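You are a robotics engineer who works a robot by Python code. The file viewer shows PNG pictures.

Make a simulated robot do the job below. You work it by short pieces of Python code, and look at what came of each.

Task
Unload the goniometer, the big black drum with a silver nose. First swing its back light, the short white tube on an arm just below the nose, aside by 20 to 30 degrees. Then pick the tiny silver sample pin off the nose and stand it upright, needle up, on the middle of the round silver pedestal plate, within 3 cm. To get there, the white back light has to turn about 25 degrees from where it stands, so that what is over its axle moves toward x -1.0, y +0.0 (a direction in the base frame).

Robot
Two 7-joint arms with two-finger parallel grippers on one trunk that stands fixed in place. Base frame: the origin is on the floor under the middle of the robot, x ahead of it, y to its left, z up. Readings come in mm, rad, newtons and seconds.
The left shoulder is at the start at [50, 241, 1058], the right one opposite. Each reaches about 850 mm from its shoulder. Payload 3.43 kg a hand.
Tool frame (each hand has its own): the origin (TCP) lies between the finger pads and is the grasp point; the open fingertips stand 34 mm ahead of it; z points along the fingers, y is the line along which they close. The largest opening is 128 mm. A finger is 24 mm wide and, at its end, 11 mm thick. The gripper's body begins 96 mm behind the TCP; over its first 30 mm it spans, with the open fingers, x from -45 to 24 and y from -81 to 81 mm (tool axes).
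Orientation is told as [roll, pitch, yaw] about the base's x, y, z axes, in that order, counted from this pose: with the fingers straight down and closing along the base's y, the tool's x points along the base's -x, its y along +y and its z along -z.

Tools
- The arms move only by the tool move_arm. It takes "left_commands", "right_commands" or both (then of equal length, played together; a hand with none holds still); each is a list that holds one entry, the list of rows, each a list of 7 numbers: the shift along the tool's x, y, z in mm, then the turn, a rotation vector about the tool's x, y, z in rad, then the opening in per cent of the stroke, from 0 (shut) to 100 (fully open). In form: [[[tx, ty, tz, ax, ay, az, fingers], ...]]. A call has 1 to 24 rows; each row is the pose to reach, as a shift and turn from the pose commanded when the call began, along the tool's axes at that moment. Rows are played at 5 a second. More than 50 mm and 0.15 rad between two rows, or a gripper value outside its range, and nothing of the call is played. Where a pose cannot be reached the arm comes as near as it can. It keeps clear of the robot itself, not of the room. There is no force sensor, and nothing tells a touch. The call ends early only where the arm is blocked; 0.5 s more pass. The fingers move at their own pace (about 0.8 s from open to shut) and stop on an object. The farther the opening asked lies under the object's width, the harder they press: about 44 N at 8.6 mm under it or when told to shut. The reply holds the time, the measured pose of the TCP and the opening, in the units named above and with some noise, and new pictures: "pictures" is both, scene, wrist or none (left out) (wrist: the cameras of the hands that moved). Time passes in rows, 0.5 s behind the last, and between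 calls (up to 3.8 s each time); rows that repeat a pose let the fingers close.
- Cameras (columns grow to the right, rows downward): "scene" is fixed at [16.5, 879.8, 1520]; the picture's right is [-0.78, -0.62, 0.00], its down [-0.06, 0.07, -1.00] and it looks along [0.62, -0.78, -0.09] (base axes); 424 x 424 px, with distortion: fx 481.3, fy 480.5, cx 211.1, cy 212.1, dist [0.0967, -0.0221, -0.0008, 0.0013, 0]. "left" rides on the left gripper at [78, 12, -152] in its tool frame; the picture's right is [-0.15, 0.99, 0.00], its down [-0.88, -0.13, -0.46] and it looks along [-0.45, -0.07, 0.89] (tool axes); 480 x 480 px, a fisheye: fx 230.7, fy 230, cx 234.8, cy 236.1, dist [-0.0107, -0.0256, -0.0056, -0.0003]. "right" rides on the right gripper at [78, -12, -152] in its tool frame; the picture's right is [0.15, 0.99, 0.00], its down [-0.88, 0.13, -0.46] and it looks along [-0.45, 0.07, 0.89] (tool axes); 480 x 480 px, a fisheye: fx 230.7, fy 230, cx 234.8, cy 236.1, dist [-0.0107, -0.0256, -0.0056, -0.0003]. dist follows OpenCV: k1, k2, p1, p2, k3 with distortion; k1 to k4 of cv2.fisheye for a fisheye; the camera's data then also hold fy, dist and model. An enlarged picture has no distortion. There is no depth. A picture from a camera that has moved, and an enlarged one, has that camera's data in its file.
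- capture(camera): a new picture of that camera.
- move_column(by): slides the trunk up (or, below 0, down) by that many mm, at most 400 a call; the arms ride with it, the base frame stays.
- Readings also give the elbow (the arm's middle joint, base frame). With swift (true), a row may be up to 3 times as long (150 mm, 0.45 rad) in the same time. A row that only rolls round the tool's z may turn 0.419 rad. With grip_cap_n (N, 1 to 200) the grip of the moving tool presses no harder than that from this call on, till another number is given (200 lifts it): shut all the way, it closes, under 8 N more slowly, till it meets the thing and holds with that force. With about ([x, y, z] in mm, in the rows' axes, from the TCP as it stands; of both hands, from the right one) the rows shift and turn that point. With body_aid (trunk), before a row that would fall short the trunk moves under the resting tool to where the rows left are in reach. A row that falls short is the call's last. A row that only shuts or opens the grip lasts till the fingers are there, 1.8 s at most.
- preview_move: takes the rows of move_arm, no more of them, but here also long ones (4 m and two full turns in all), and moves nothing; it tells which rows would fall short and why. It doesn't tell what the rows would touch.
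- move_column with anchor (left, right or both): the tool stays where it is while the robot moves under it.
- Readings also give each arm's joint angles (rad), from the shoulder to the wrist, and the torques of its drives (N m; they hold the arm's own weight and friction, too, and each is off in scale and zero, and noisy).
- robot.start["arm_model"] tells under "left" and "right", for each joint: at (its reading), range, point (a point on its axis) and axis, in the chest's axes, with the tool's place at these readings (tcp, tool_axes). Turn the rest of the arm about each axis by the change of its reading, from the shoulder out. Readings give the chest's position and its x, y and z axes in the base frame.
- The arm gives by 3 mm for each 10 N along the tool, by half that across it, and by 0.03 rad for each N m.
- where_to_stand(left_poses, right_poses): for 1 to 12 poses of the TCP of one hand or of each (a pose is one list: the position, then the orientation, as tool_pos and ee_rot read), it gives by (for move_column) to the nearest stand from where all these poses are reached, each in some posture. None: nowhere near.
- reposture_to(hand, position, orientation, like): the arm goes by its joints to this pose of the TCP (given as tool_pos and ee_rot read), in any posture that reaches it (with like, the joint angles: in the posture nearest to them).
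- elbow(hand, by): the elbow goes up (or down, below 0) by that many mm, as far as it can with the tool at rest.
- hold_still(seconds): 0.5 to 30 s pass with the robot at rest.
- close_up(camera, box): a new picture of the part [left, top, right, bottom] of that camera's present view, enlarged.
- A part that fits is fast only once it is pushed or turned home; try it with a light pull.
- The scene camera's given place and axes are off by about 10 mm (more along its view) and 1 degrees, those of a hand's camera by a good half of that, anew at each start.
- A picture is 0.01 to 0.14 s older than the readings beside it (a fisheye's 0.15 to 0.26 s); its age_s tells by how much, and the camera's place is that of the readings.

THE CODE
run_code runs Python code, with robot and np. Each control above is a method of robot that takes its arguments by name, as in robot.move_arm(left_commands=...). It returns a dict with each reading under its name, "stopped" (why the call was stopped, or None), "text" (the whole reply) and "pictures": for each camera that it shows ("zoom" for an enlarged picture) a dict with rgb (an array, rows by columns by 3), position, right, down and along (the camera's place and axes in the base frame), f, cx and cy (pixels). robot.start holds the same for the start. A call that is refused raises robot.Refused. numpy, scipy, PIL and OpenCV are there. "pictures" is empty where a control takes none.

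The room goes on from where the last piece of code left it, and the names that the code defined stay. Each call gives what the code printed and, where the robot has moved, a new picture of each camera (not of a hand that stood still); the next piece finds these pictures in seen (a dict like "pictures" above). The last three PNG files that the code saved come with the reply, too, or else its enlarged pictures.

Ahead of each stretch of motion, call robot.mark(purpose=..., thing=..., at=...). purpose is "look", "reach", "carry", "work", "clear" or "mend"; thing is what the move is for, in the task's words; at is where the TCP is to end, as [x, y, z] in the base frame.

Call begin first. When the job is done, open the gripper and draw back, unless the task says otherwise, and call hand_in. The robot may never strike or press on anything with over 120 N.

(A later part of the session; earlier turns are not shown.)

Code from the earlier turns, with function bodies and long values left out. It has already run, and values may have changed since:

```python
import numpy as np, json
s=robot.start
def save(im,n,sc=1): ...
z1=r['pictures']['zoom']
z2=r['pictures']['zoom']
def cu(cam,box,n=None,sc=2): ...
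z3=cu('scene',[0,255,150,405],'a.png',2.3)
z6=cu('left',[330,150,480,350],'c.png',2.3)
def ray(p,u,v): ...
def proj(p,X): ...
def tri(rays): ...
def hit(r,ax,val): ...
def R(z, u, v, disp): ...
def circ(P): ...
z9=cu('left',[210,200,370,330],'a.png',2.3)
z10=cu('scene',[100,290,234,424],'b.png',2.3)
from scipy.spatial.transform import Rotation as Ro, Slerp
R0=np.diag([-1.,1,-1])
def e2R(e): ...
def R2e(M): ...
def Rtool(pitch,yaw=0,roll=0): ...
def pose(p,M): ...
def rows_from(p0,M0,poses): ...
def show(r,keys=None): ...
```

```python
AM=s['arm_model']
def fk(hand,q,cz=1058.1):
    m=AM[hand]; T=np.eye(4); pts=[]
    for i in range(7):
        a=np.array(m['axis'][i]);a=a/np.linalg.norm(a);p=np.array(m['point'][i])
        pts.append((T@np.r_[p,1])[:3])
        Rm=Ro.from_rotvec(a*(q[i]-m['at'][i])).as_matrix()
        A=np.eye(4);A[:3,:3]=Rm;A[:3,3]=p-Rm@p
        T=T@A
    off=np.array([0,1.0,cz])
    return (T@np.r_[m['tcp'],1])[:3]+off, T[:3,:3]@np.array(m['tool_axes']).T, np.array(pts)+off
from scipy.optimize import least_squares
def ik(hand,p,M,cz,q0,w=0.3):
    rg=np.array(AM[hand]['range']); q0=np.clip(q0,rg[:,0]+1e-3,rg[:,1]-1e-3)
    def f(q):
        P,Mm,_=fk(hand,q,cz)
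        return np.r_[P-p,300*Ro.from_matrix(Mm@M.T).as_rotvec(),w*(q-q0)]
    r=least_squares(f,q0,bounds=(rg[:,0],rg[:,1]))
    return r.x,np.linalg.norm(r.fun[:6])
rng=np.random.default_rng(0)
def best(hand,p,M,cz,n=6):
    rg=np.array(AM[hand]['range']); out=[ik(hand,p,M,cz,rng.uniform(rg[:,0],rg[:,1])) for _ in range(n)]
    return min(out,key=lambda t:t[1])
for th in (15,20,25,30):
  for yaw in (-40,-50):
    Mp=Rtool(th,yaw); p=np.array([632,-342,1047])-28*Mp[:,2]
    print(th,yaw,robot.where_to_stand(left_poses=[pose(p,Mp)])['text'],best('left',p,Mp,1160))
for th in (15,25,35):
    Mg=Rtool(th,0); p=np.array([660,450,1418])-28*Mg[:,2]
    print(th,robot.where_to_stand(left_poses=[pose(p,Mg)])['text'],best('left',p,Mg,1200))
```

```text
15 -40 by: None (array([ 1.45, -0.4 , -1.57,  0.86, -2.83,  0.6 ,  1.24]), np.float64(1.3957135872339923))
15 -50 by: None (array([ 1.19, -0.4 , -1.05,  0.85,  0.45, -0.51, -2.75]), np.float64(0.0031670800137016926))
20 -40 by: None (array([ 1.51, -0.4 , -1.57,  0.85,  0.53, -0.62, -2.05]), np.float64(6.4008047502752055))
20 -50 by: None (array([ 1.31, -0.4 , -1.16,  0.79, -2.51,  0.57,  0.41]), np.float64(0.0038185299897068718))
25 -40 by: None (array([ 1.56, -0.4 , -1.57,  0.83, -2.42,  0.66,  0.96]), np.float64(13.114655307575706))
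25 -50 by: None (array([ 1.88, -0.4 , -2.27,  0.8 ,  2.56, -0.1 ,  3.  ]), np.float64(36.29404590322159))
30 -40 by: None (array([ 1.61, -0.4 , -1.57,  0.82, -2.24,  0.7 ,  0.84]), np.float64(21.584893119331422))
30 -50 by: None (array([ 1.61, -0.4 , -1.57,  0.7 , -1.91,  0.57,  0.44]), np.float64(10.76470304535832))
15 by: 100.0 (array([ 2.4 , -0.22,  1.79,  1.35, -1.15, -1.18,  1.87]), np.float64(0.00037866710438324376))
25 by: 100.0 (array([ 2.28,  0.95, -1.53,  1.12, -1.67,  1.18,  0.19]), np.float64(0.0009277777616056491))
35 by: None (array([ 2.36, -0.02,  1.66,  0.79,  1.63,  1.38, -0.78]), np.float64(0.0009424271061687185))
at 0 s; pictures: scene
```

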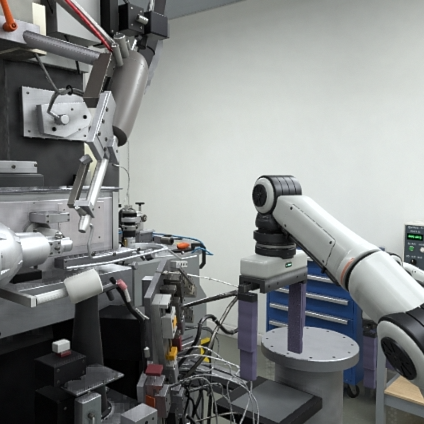

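```python
import time
t0=time.time()
C=np.array([632,-342,1050.])
u=np.array([-0.5,0.866,0])
for th in (8,14,20):
  for yaw in (-50,-58,-66):
    out=[]
    for d in (0,15,30,50):
        Mp=Rtool(th,yaw); p=C+u*d-28*Mp[:,2]
        out.append(robot.where_to_stand(left_poses=[pose(p,Mp)])['by'])
        if out[-1] is not None: break
    print(th,yaw,out)
print(time.time()-t0)
```

```text
8 -50 [0.0]
8 -58 [0.0]
8 -66 [None, 0.0]
14 -50 [None, 0.0]
14 -58 [0.0]
14 -66 [None, 100.0]
20 -50 [None, 100.0]
20 -58 [None, 100.0]
20 -66 [None, None, 100.0]
0.9017820358276367
at 0 s; pictures: scene
```

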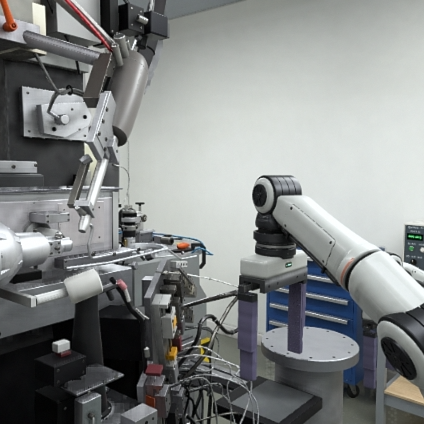

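```python
cmd={'left':[np.array([405.9,241.7,1244.0]),R0.copy()],'right':[np.array([405.7,-240.7,1063.6]),R0.copy()]}
def path1(p0,p1,n=24):
    P=[]
    for i in range(1,n+1):
        t=i/n; e=t*t*(3-2*t)
        M=Ro.from_euler('y',-75*t,degrees=True).as_matrix()@R0@Ro.from_euler('z',-180*t,degrees=True).as_matrix()
        P.append((p0+(p1-p0)*e,M,100-80*min(1,t*1.5)))
    return P
p0=cmd['left'][0]+[0,0,100]; P=path1(p0,np.array([455,400,1390.]))
print(np.abs(P[-1][1]-Rtool(15)).max())
q=np.array(s['left_joint angles'])
for p,M,g in P[::2]+[P[-1]]:
    q,e=ik('left',p,M,1158,q); print(q,round(e,2),fk('left',q,1158)[2][[3,5]].ravel())
r=robot.preview_move(left_commands=[rows_from(p0,R0,P)]); print(r['text'])
```

```text
1.2246467991473532e-16
[ 2.88  0.33 -2.51  1.08 -0.49  1.94 -2.64] 0.0 [ 142.68  332.7  1440.35  393.29  242.59 1579.88]
[ 2.97  0.36 -2.55  1.18 -0.5   1.82 -2.38] 0.0 [ 117.35  341.96 1444.38  369.55  248.61 1578.82]
[ 2.97  0.5  -2.39  1.28 -0.67  1.78 -2.03] 0.0 [ 112.86  377.49 1430.48  347.79  259.57 1576.42]
[ 2.97  0.61 -2.28  1.36 -0.81  1.74 -1.71] 0.0 [ 108.53  406.52 1415.05  327.99  274.37 1572.43]
[ 2.97  0.71 -2.2   1.43 -0.94  1.7  -1.42] 0.0 [ 104.22  431.83 1398.    310.09  291.91 1566.63]
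[ 2.97  0.81 -2.14  1.5  -1.06  1.67 -1.14] 0.0 [  99.89  454.31 1379.41  294.02  311.09 1558.84]
[ 2.97  0.9  -2.09  1.56 -1.17  1.62 -0.88] 0.0 [  95.51  474.25 1359.45  279.73  330.81 1548.88]
[ 2.97  0.99 -2.05  1.62 -1.27  1.57 -0.62] 0.0 [  91.11  491.77 1338.35  267.09  349.97 1536.64]
[ 2.97  1.08 -2.02  1.68 -1.36  1.52 -0.37] 0.0 [  86.71  506.92 1316.35  256.    367.49 1522.01]
[ 2.97  1.16 -2.    1.75 -1.45  1.45 -0.11] 0.0 [  82.34  519.76 1293.71  246.31  382.25 1504.9 ]
[ 2.97  1.25 -1.99  1.82 -1.54  1.38  0.16] 0.0 [  78.05  530.33 1270.67  237.85  393.16 1485.25]
[ 2.97  1.33 -1.98  1.9  -1.63  1.3   0.44] 0.0 [  73.89  538.69 1247.56  230.41  399.14 1463.02]
[ 2.97  1.37 -1.98  1.94 -1.68  1.26  0.59] 0.0 [  72.    542.07 1236.06  227.    399.93 1450.92]
every row is in reach
at 0 s; pictures: scene
```

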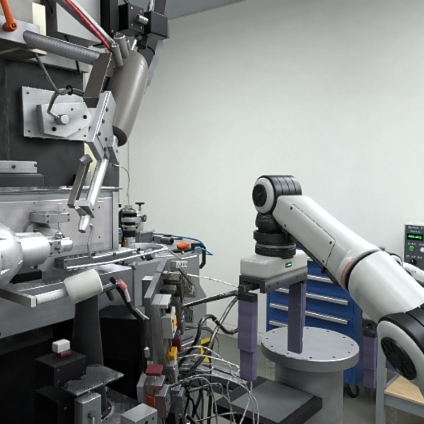

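```python
for uv in [(497,252),(497,236),(630,208),(505,10),(800,5),(482,100)]:
    r_=R(z6,*uv,975); print(uv,[hit(r_,2,h) for h in (0,400,800,1100)])
```

```text
(497, 252) [array([-140.06,  361.7 ,    0.  ]), array([ -6.18, 329.91, 400.  ]), array([127.69, 298.12, 800.  ]), array([ 228.1 ,  274.28, 1100.  ])]
(497, 236) [array([-191.39,  368.21,    0.  ]), array([-42.81, 334.56, 400.  ]), array([105.76, 300.9 , 800.  ]), array([ 217.19,  275.66, 1100.  ])]
(630, 208) [array([-194.28,  936.25,    0.  ]), array([-44.87, 739.91, 400.  ]), array([104.53, 543.58, 800.  ]), array([ 216.58,  396.33, 1100.  ])]
(505, 10) [array([-722.18,  462.44,    0.  ]), array([-421.59,  401.8 ,  400.  ]), array([-121.  ,  341.16,  800.  ]), array([ 104.44,  295.68, 1100.  ])]
(800, 5) [array([-589.93, 1428.69,    0.  ]), array([-327.22, 1091.33,  400.  ]), array([-64.5 , 753.96, 800.  ]), array([ 132.53,  500.94, 1100.  ])]
(482, 100) [array([-555.94,  358.8 ,    0.  ]), array([-302.96,  327.84,  400.  ]), array([-49.98, 296.88, 800.  ]), array([ 139.75,  273.66, 1100.  ])]
at 0 s; pictures: none, as the robot has not moved
```

```python
robot.mark(purpose='reach',thing='back light',at=[455,400,1390])
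r=robot.move_column(by=100); show(r,['pos','rot','stopped','chest p'])
cmd['left'][0]=cmd['left'][0]+[0,0,100];cmd['right'][0]=cmd['right'][0]+[0,0,100]
def go(hand,P,pictures='both',**k):
    p0,M0=cmd[hand]
    r=robot.move_arm(**{hand+'_commands':[rows_from(p0,M0,P)]},pictures=pictures,**k)
    cmd[hand]=[np.array(P[-1][0],float),P[-1][1]]
    print('stopped',r['stopped'],'| pos',r[hand+'_tool_pos'],'err',np.array(r[hand+'_tool_pos'])-P[-1][0],'rot err',np.degrees(Ro.from_matrix(e2R(r[hand+'_ee_rot'])@P[-1][1].T).as_rotvec()),'w',r[hand+'_width'])
    print(' q',r[hand+'_joint angles'],'tq',r[hand+'_joint torques'],'elbow',r[hand+'_elbow'],'chest',r['chest position'])
    return r
r=go('left',path1(cmd['left'][0],np.array([455,400,1390.]))); print(r['text'][-300:])
V1=r['pictures']
save(V1['left']['rgb'],'a.png',2.1)
```

```text
stopped None
left_tool_pos [405.8, 240.4, 1343.0]
left_ee_rot [-0.001, 0.001, 0.0]
right_tool_pos [406.1, -243.0, 1161.9]
right_ee_rot [0.0, 0.0, -0.003]
chest position [0.1, 0.1, 1154.5]
stopped None | pos [455.3, 401.1, 1389.4] err [ 0.3  1.1 -0.6] rot err [-0.13 -0.4   0.22] w 25.9
 q [2.583, 1.388, -1.557, 1.95, -1.731, 1.33, 0.585] tq [4.57, -7.4, 4.21, -2.06, -0.56, -1.01, 0.05] elbow [90.5, 542.5, 1220.6] chest [0.2, -0.0, 1158.2]
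: [8.42, -2.49, 3.29, -2.31, 0.25, -0.11, 0.02]
right_elbow: [249.2, -456.4, 1265.0]
left joints allow a turn about the tool's z of: [3.491, -2.443]
trunk travel left (down, up): [-329.0, 72.0]
chest position: [0.2, -0.0, 1158.2]
chest axes: [[1.0, 0.0, 0.0001], [0.0, 1.0, 0.0], [-0.0001, 0.0, 1.0]]
at 7 s; pictures: scene, right, left, a.png
```

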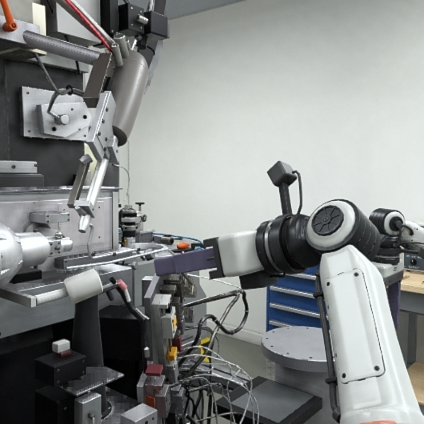

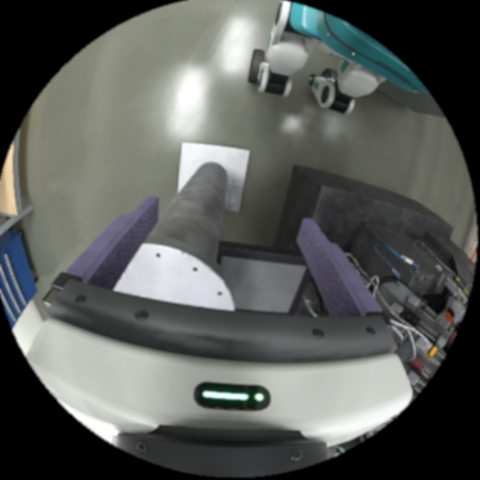

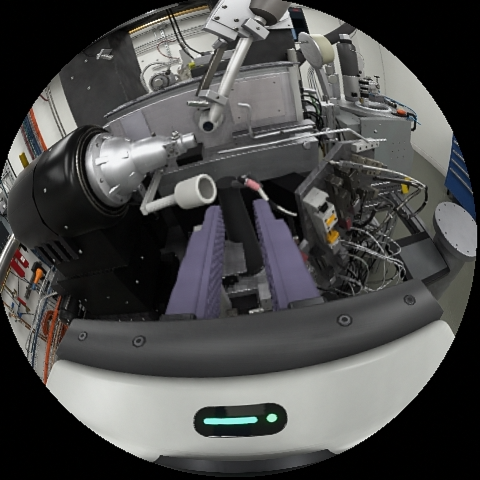

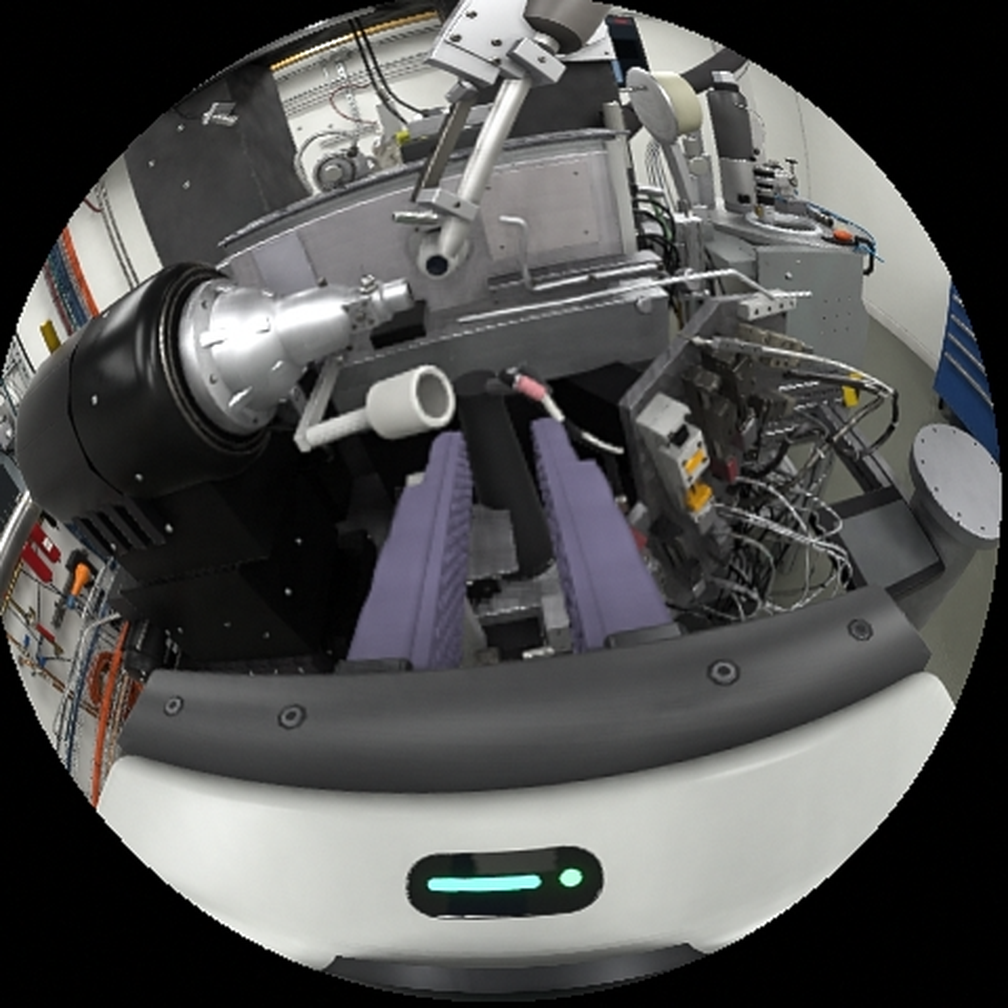

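```python
y1=cu('left',[130,140,230,240],'a.png',2.3)
y2=cu('left',[155,115,205,165],'b.png',2.3)
y3=cu('left',[150,70,260,180],'c.png',2.3)
for y in (y1,y2,y3): print({a:b for a,b in y.items() if a!='rgb'})
```

```text
{'position': array([ 326.4,  387.8, 1502.9]), 'right': array([-0.03, -0.99, -0.14]), 'down': array([-0.66,  0.13, -0.74]), 'along': array([ 0.75,  0.07, -0.66]), 'f': 946.4, 'cx': 499.8, 'cy': 461.0, 'age_s': 0.254}
{'position': array([ 326.4,  387.8, 1502.9]), 'right': array([-0.03, -0.99, -0.14]), 'down': array([-0.66,  0.13, -0.74]), 'along': array([ 0.75,  0.07, -0.66]), 'f': 1626.2, 'cx': 678.2, 'cy': 1002.9, 'age_s': 0.254}
{'position': array([ 326.4,  387.8, 1502.9]), 'right': array([-0.03, -0.99, -0.14]), 'down': array([-0.66,  0.13, -0.74]), 'along': array([ 0.75,  0.07, -0.66]), 'f': 666.3, 'cx': 358.8, 'cy': 646.4, 'age_s': 0.254}
at 7 s; pictures: a.png, b.png, c.png
```

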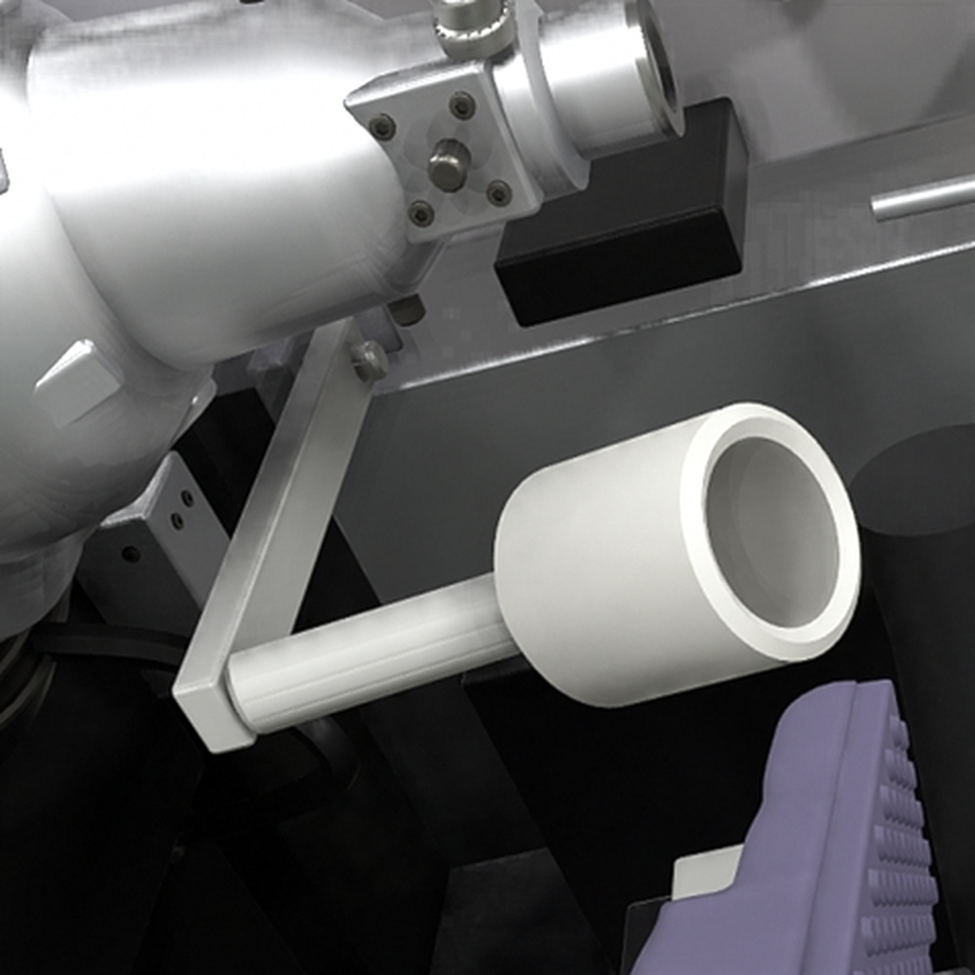

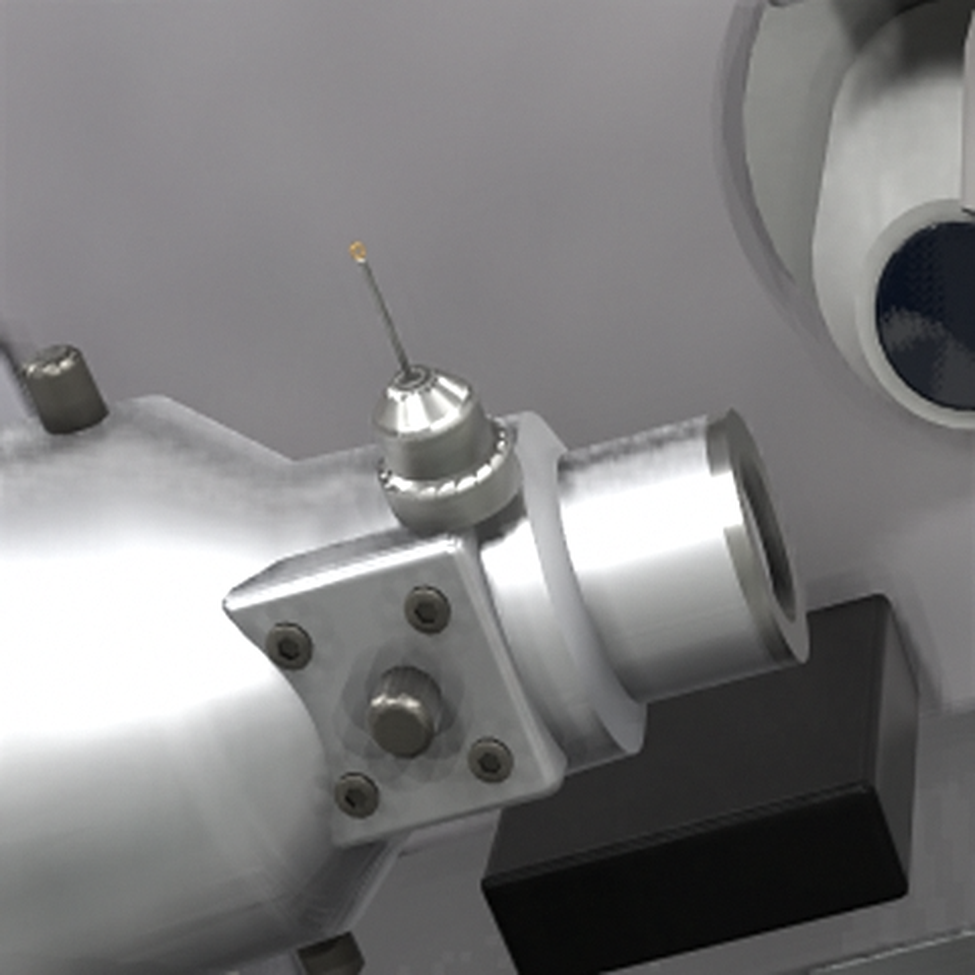

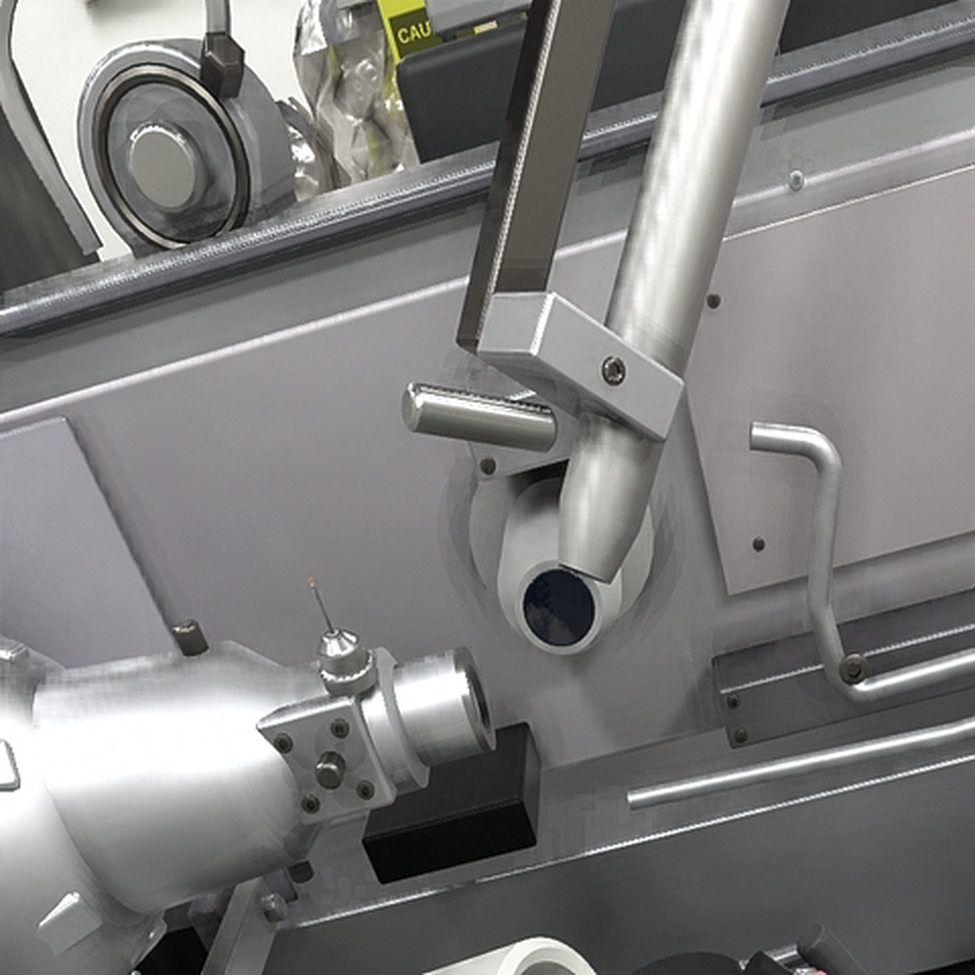

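```python
pairs={'tip':((z2,367,175,848),(y2,357,251,975)),'nbase':((z2,354,260,848),(y2,411,377,975)),
'UL':((z2,257,410,848),(y2,288,647,975)),'UR':((z2,349,399,848),(y2,427,609,975)),'LL':((z2,259,522,848),(y2,356,796,975)),'LR':((z2,351,510,848),(y2,490,760,975)),
'knob':((z2,345,466,848),(y2,399,727,975)),'topscrew':((z2,65,226,848),(y2,52,358,975)),
'barTL':((z3,197,282,975),(y1,174,690,975)),'barTR':((z3,230,274,975),(y1,216,678,975)),'barBR':((z3,231,332,975),(y1,255,742,975)),'barBL':((z3,199,340,975),(y1,213,754,975)),
'rod':((z2,438,705,848),(y3,630,800,975)),'cryo':((z2,622,256,848),(y3,586,573,975)),'stub':((z1,430,102,848),(y3,409,408,975)),'tubeface':((z1,552,508,848),(y1,775,532,975))}
X={}
for k,v in pairs.items():
    X[k],e=tri([R(*a) for a in v]); print(k,X[k],e)
y4=cu('left',[140,160,185,205],'a.png',2.3)
z12=cu('scene',[0,255,70,325],'b.png',2.3)
z13=cu('scene',[140,225,220,305],'c.png',2.3)
```

```text
tip [ 623.25  468.96 1441.73] [2.8, 2.8]
nbase [ 626.88  468.74 1431.16] [2.9, 2.9]
UL [ 622.71  485.19 1414.12] [1.7, 1.7]
UR [ 623.23  472.48 1414.51] [2.4, 2.4]
LL [ 624.35  484.36 1400.34] [1.7, 1.7]
LR [ 624.84  471.66 1400.7 ] [2.4, 2.4]
knob [ 618.19  476.66 1407.14] [2.1, 2.1]
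topscrew [ 636.31  500.93 1436.37] [1.5, 1.5]
barTL [ 588.58  537.91 1348.88] [2.1, 2.1]
barTR [ 588.89  530.58 1349.31] [1.6, 1.6]
barBR [ 589.71  529.94 1336.52] [2.2, 2.2]
barBL [ 589.03  537.28 1336.27] [2.6, 2.6]
rod [ 684.79  420.22 1363.92] [5.9, 5.9]
cryo [ 645.03  417.11 1427.63] [5.6, 5.6]
stub [ 621.31  441.3  1465.52] [4.2, 4.2]
tubeface [ 583.54  435.07 1359.05] [2.7, 2.7]
at 7 s; pictures: a.png, b.png, c.png
```

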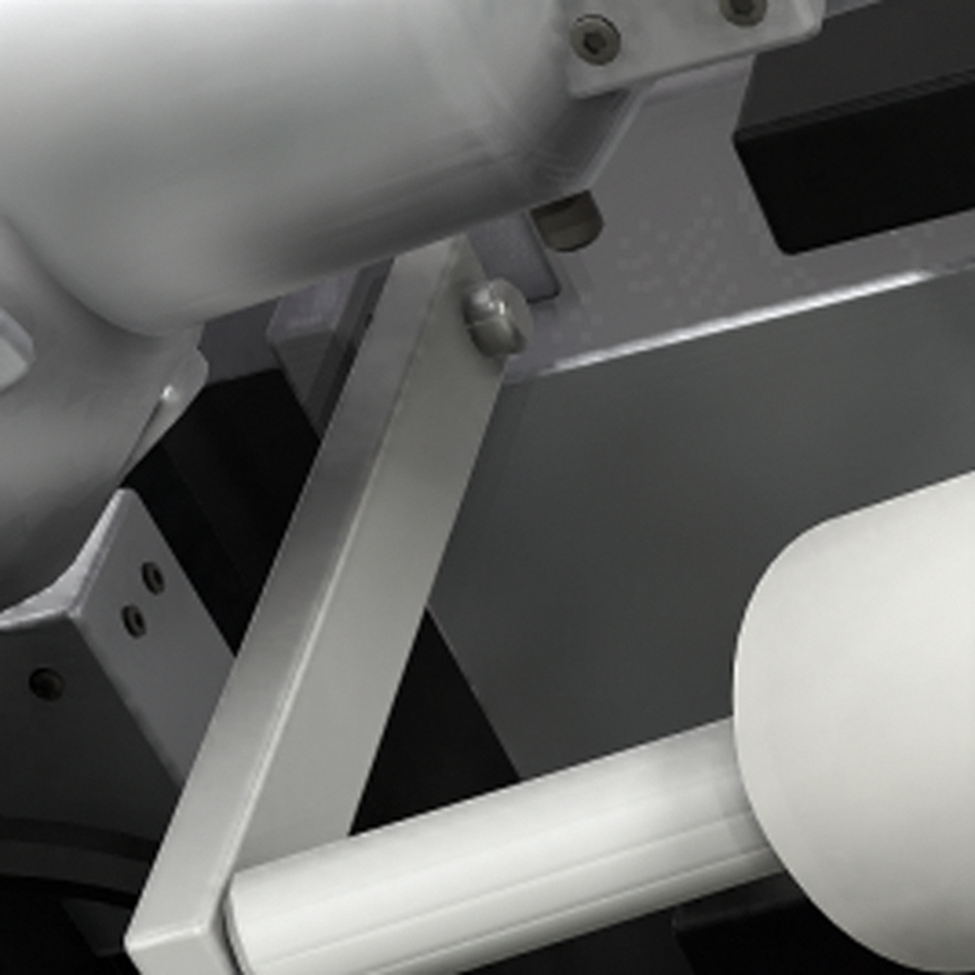

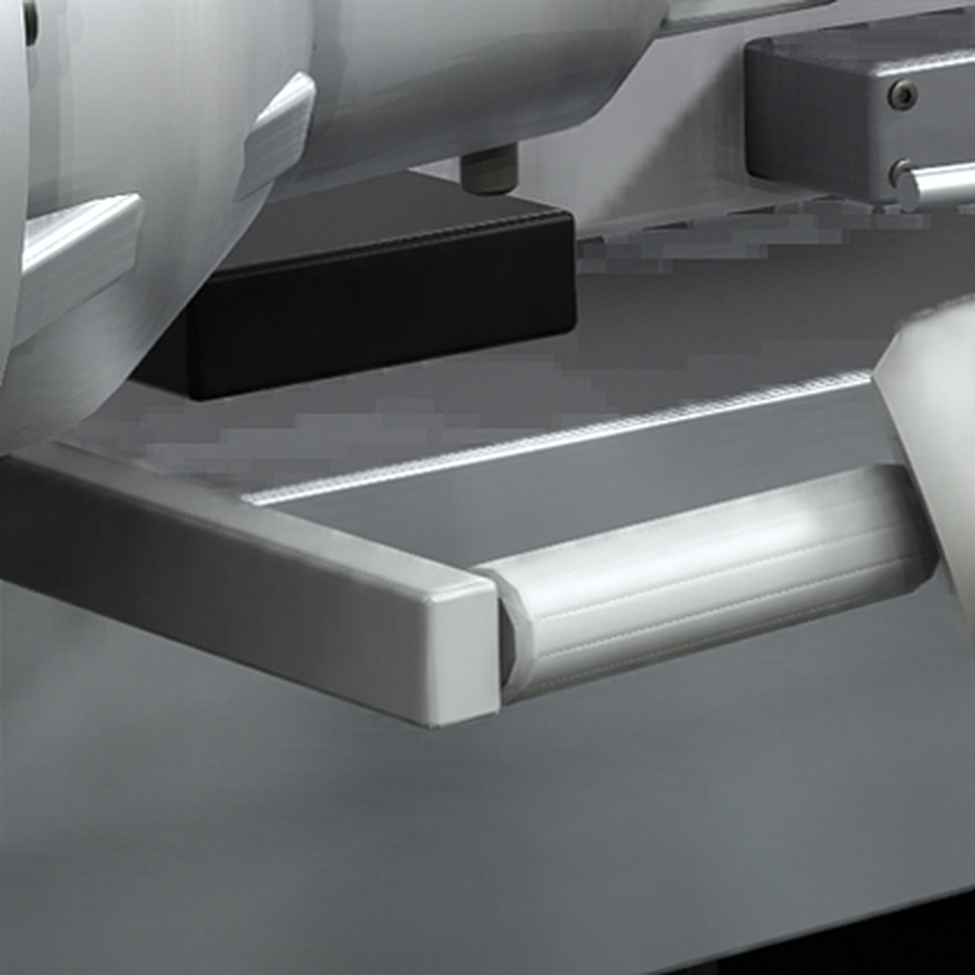

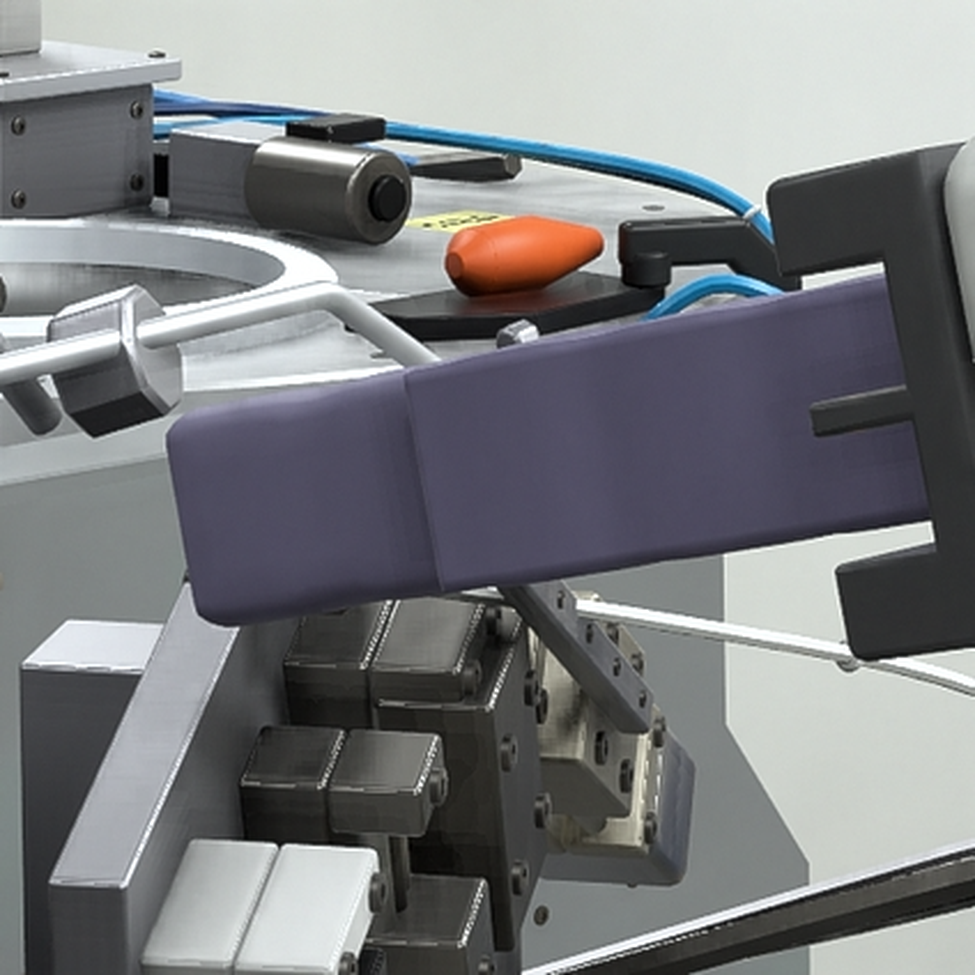

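```python
y5=cu('left',[195,185,285,275],'a.png',2.3)
y6=cu('left',[425,195,478,262],'b.png',2.3)
y7=cu('left',[290,170,370,250],'c.png',2.3)
for y in (y5,y6,y7): print({a:b for a,b in y.items() if a!='rgb'},y['rgb'].shape)
```

```text
{'position': array([ 326.4,  387.8, 1502.9]), 'right': array([-0.03, -0.99, -0.14]), 'down': array([-0.66,  0.13, -0.74]), 'along': array([ 0.75,  0.07, -0.66]), 'f': 1189.3, 'cx': 211.2, 'cy': 273.5, 'age_s': 0.254} (480, 480, 3)
{'position': array([ 326.4,  387.8, 1502.9]), 'right': array([-0.03, -0.99, -0.14]), 'down': array([-0.66,  0.13, -0.74]), 'along': array([ 0.75,  0.07, -0.66]), 'f': 111.9, 'cx': 239.8, 'cy': 239.8, 'age_s': 0.254} (480, 480, 3)
{'position': array([ 326.4,  387.8, 1502.9]), 'right': array([-0.03, -0.99, -0.14]), 'down': array([-0.66,  0.13, -0.74]), 'along': array([ 0.75,  0.07, -0.66]), 'f': 1063.8, 'cx': -260.3, 'cy': 384.4, 'age_s': 0.254} (480, 480, 3)
at 7 s; pictures: a.png, b.png, c.png
```

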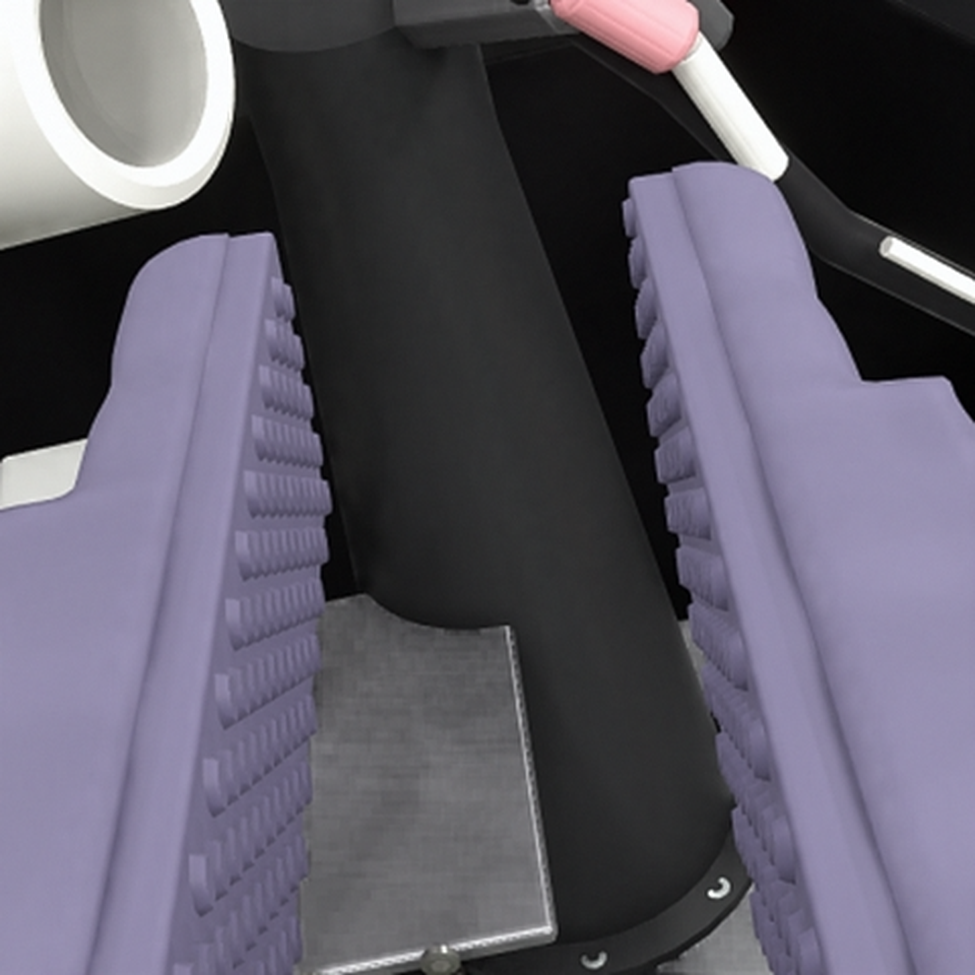

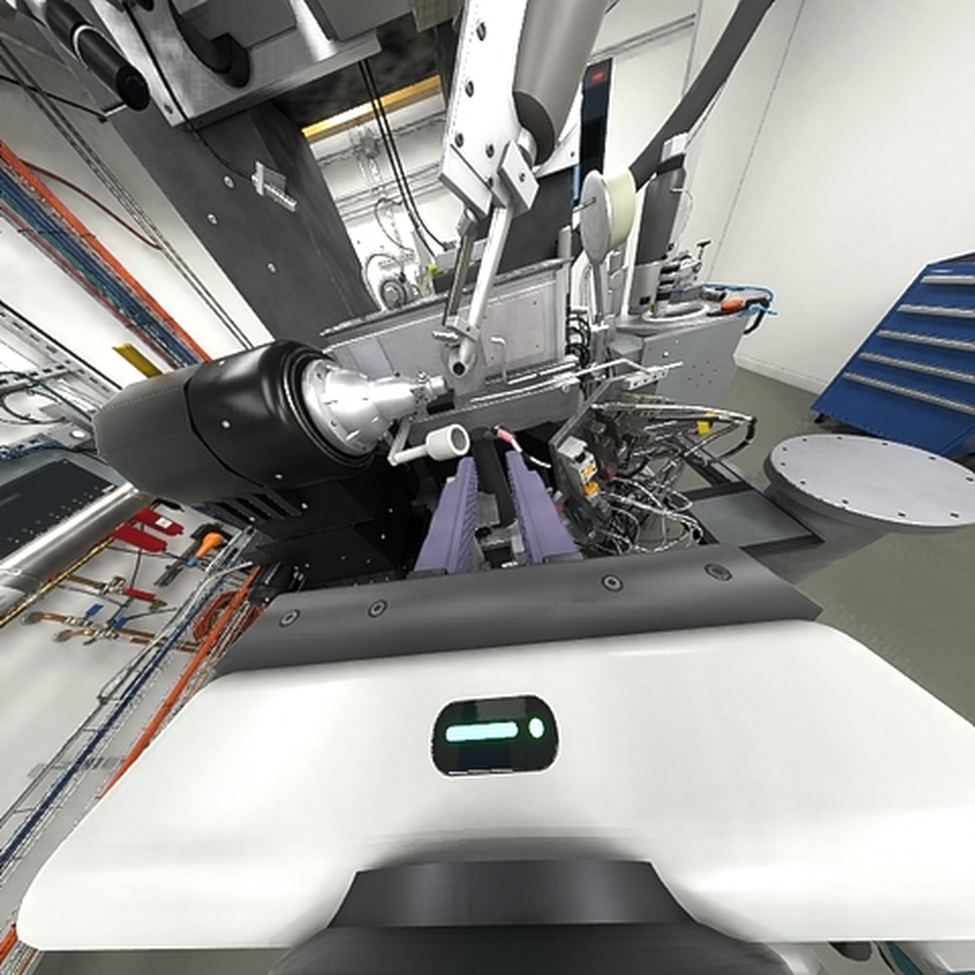

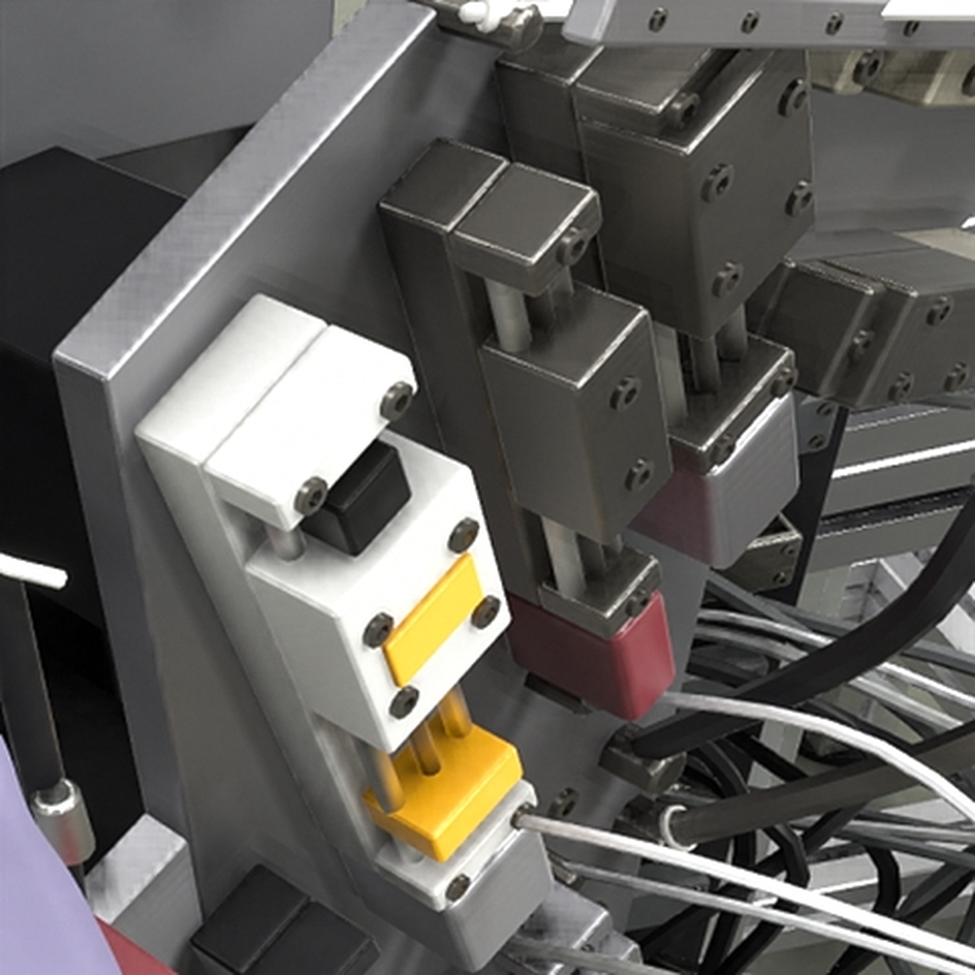

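```python
y8=cu('left',[340,80,425,165],'a.png',2.3)
w1=cu('right',[110,215,245,330],'b.png',2.3)
z14=cu('scene',[255,295,365,405],'c.png',2.3)
for y in (y8,w1): print({a:b for a,b in y.items() if a!='rgb'},y['rgb'].shape)
```

```text
{'position': array([ 326.4,  387.8, 1502.9]), 'right': array([-0.03, -0.99, -0.14]), 'down': array([-0.66,  0.13, -0.74]), 'along': array([ 0.75,  0.07, -0.66]), 'f': 267.0, 'cx': -92.8, 'cy': 572.5, 'age_s': 0.254} (480, 480, 3)
{'position': array([ 327.2, -251. , 1315.4]), 'right': array([-0.15,  0.99,  0.  ]), 'down': array([0.88, 0.13, 0.46]), 'along': array([ 0.45,  0.07, -0.89]), 'f': 686.4, 'cx': 447.6, 'cy': 106.1, 'age_s': 0.222} (480, 480, 3)
at 7 s; pictures: a.png, b.png, c.png
```

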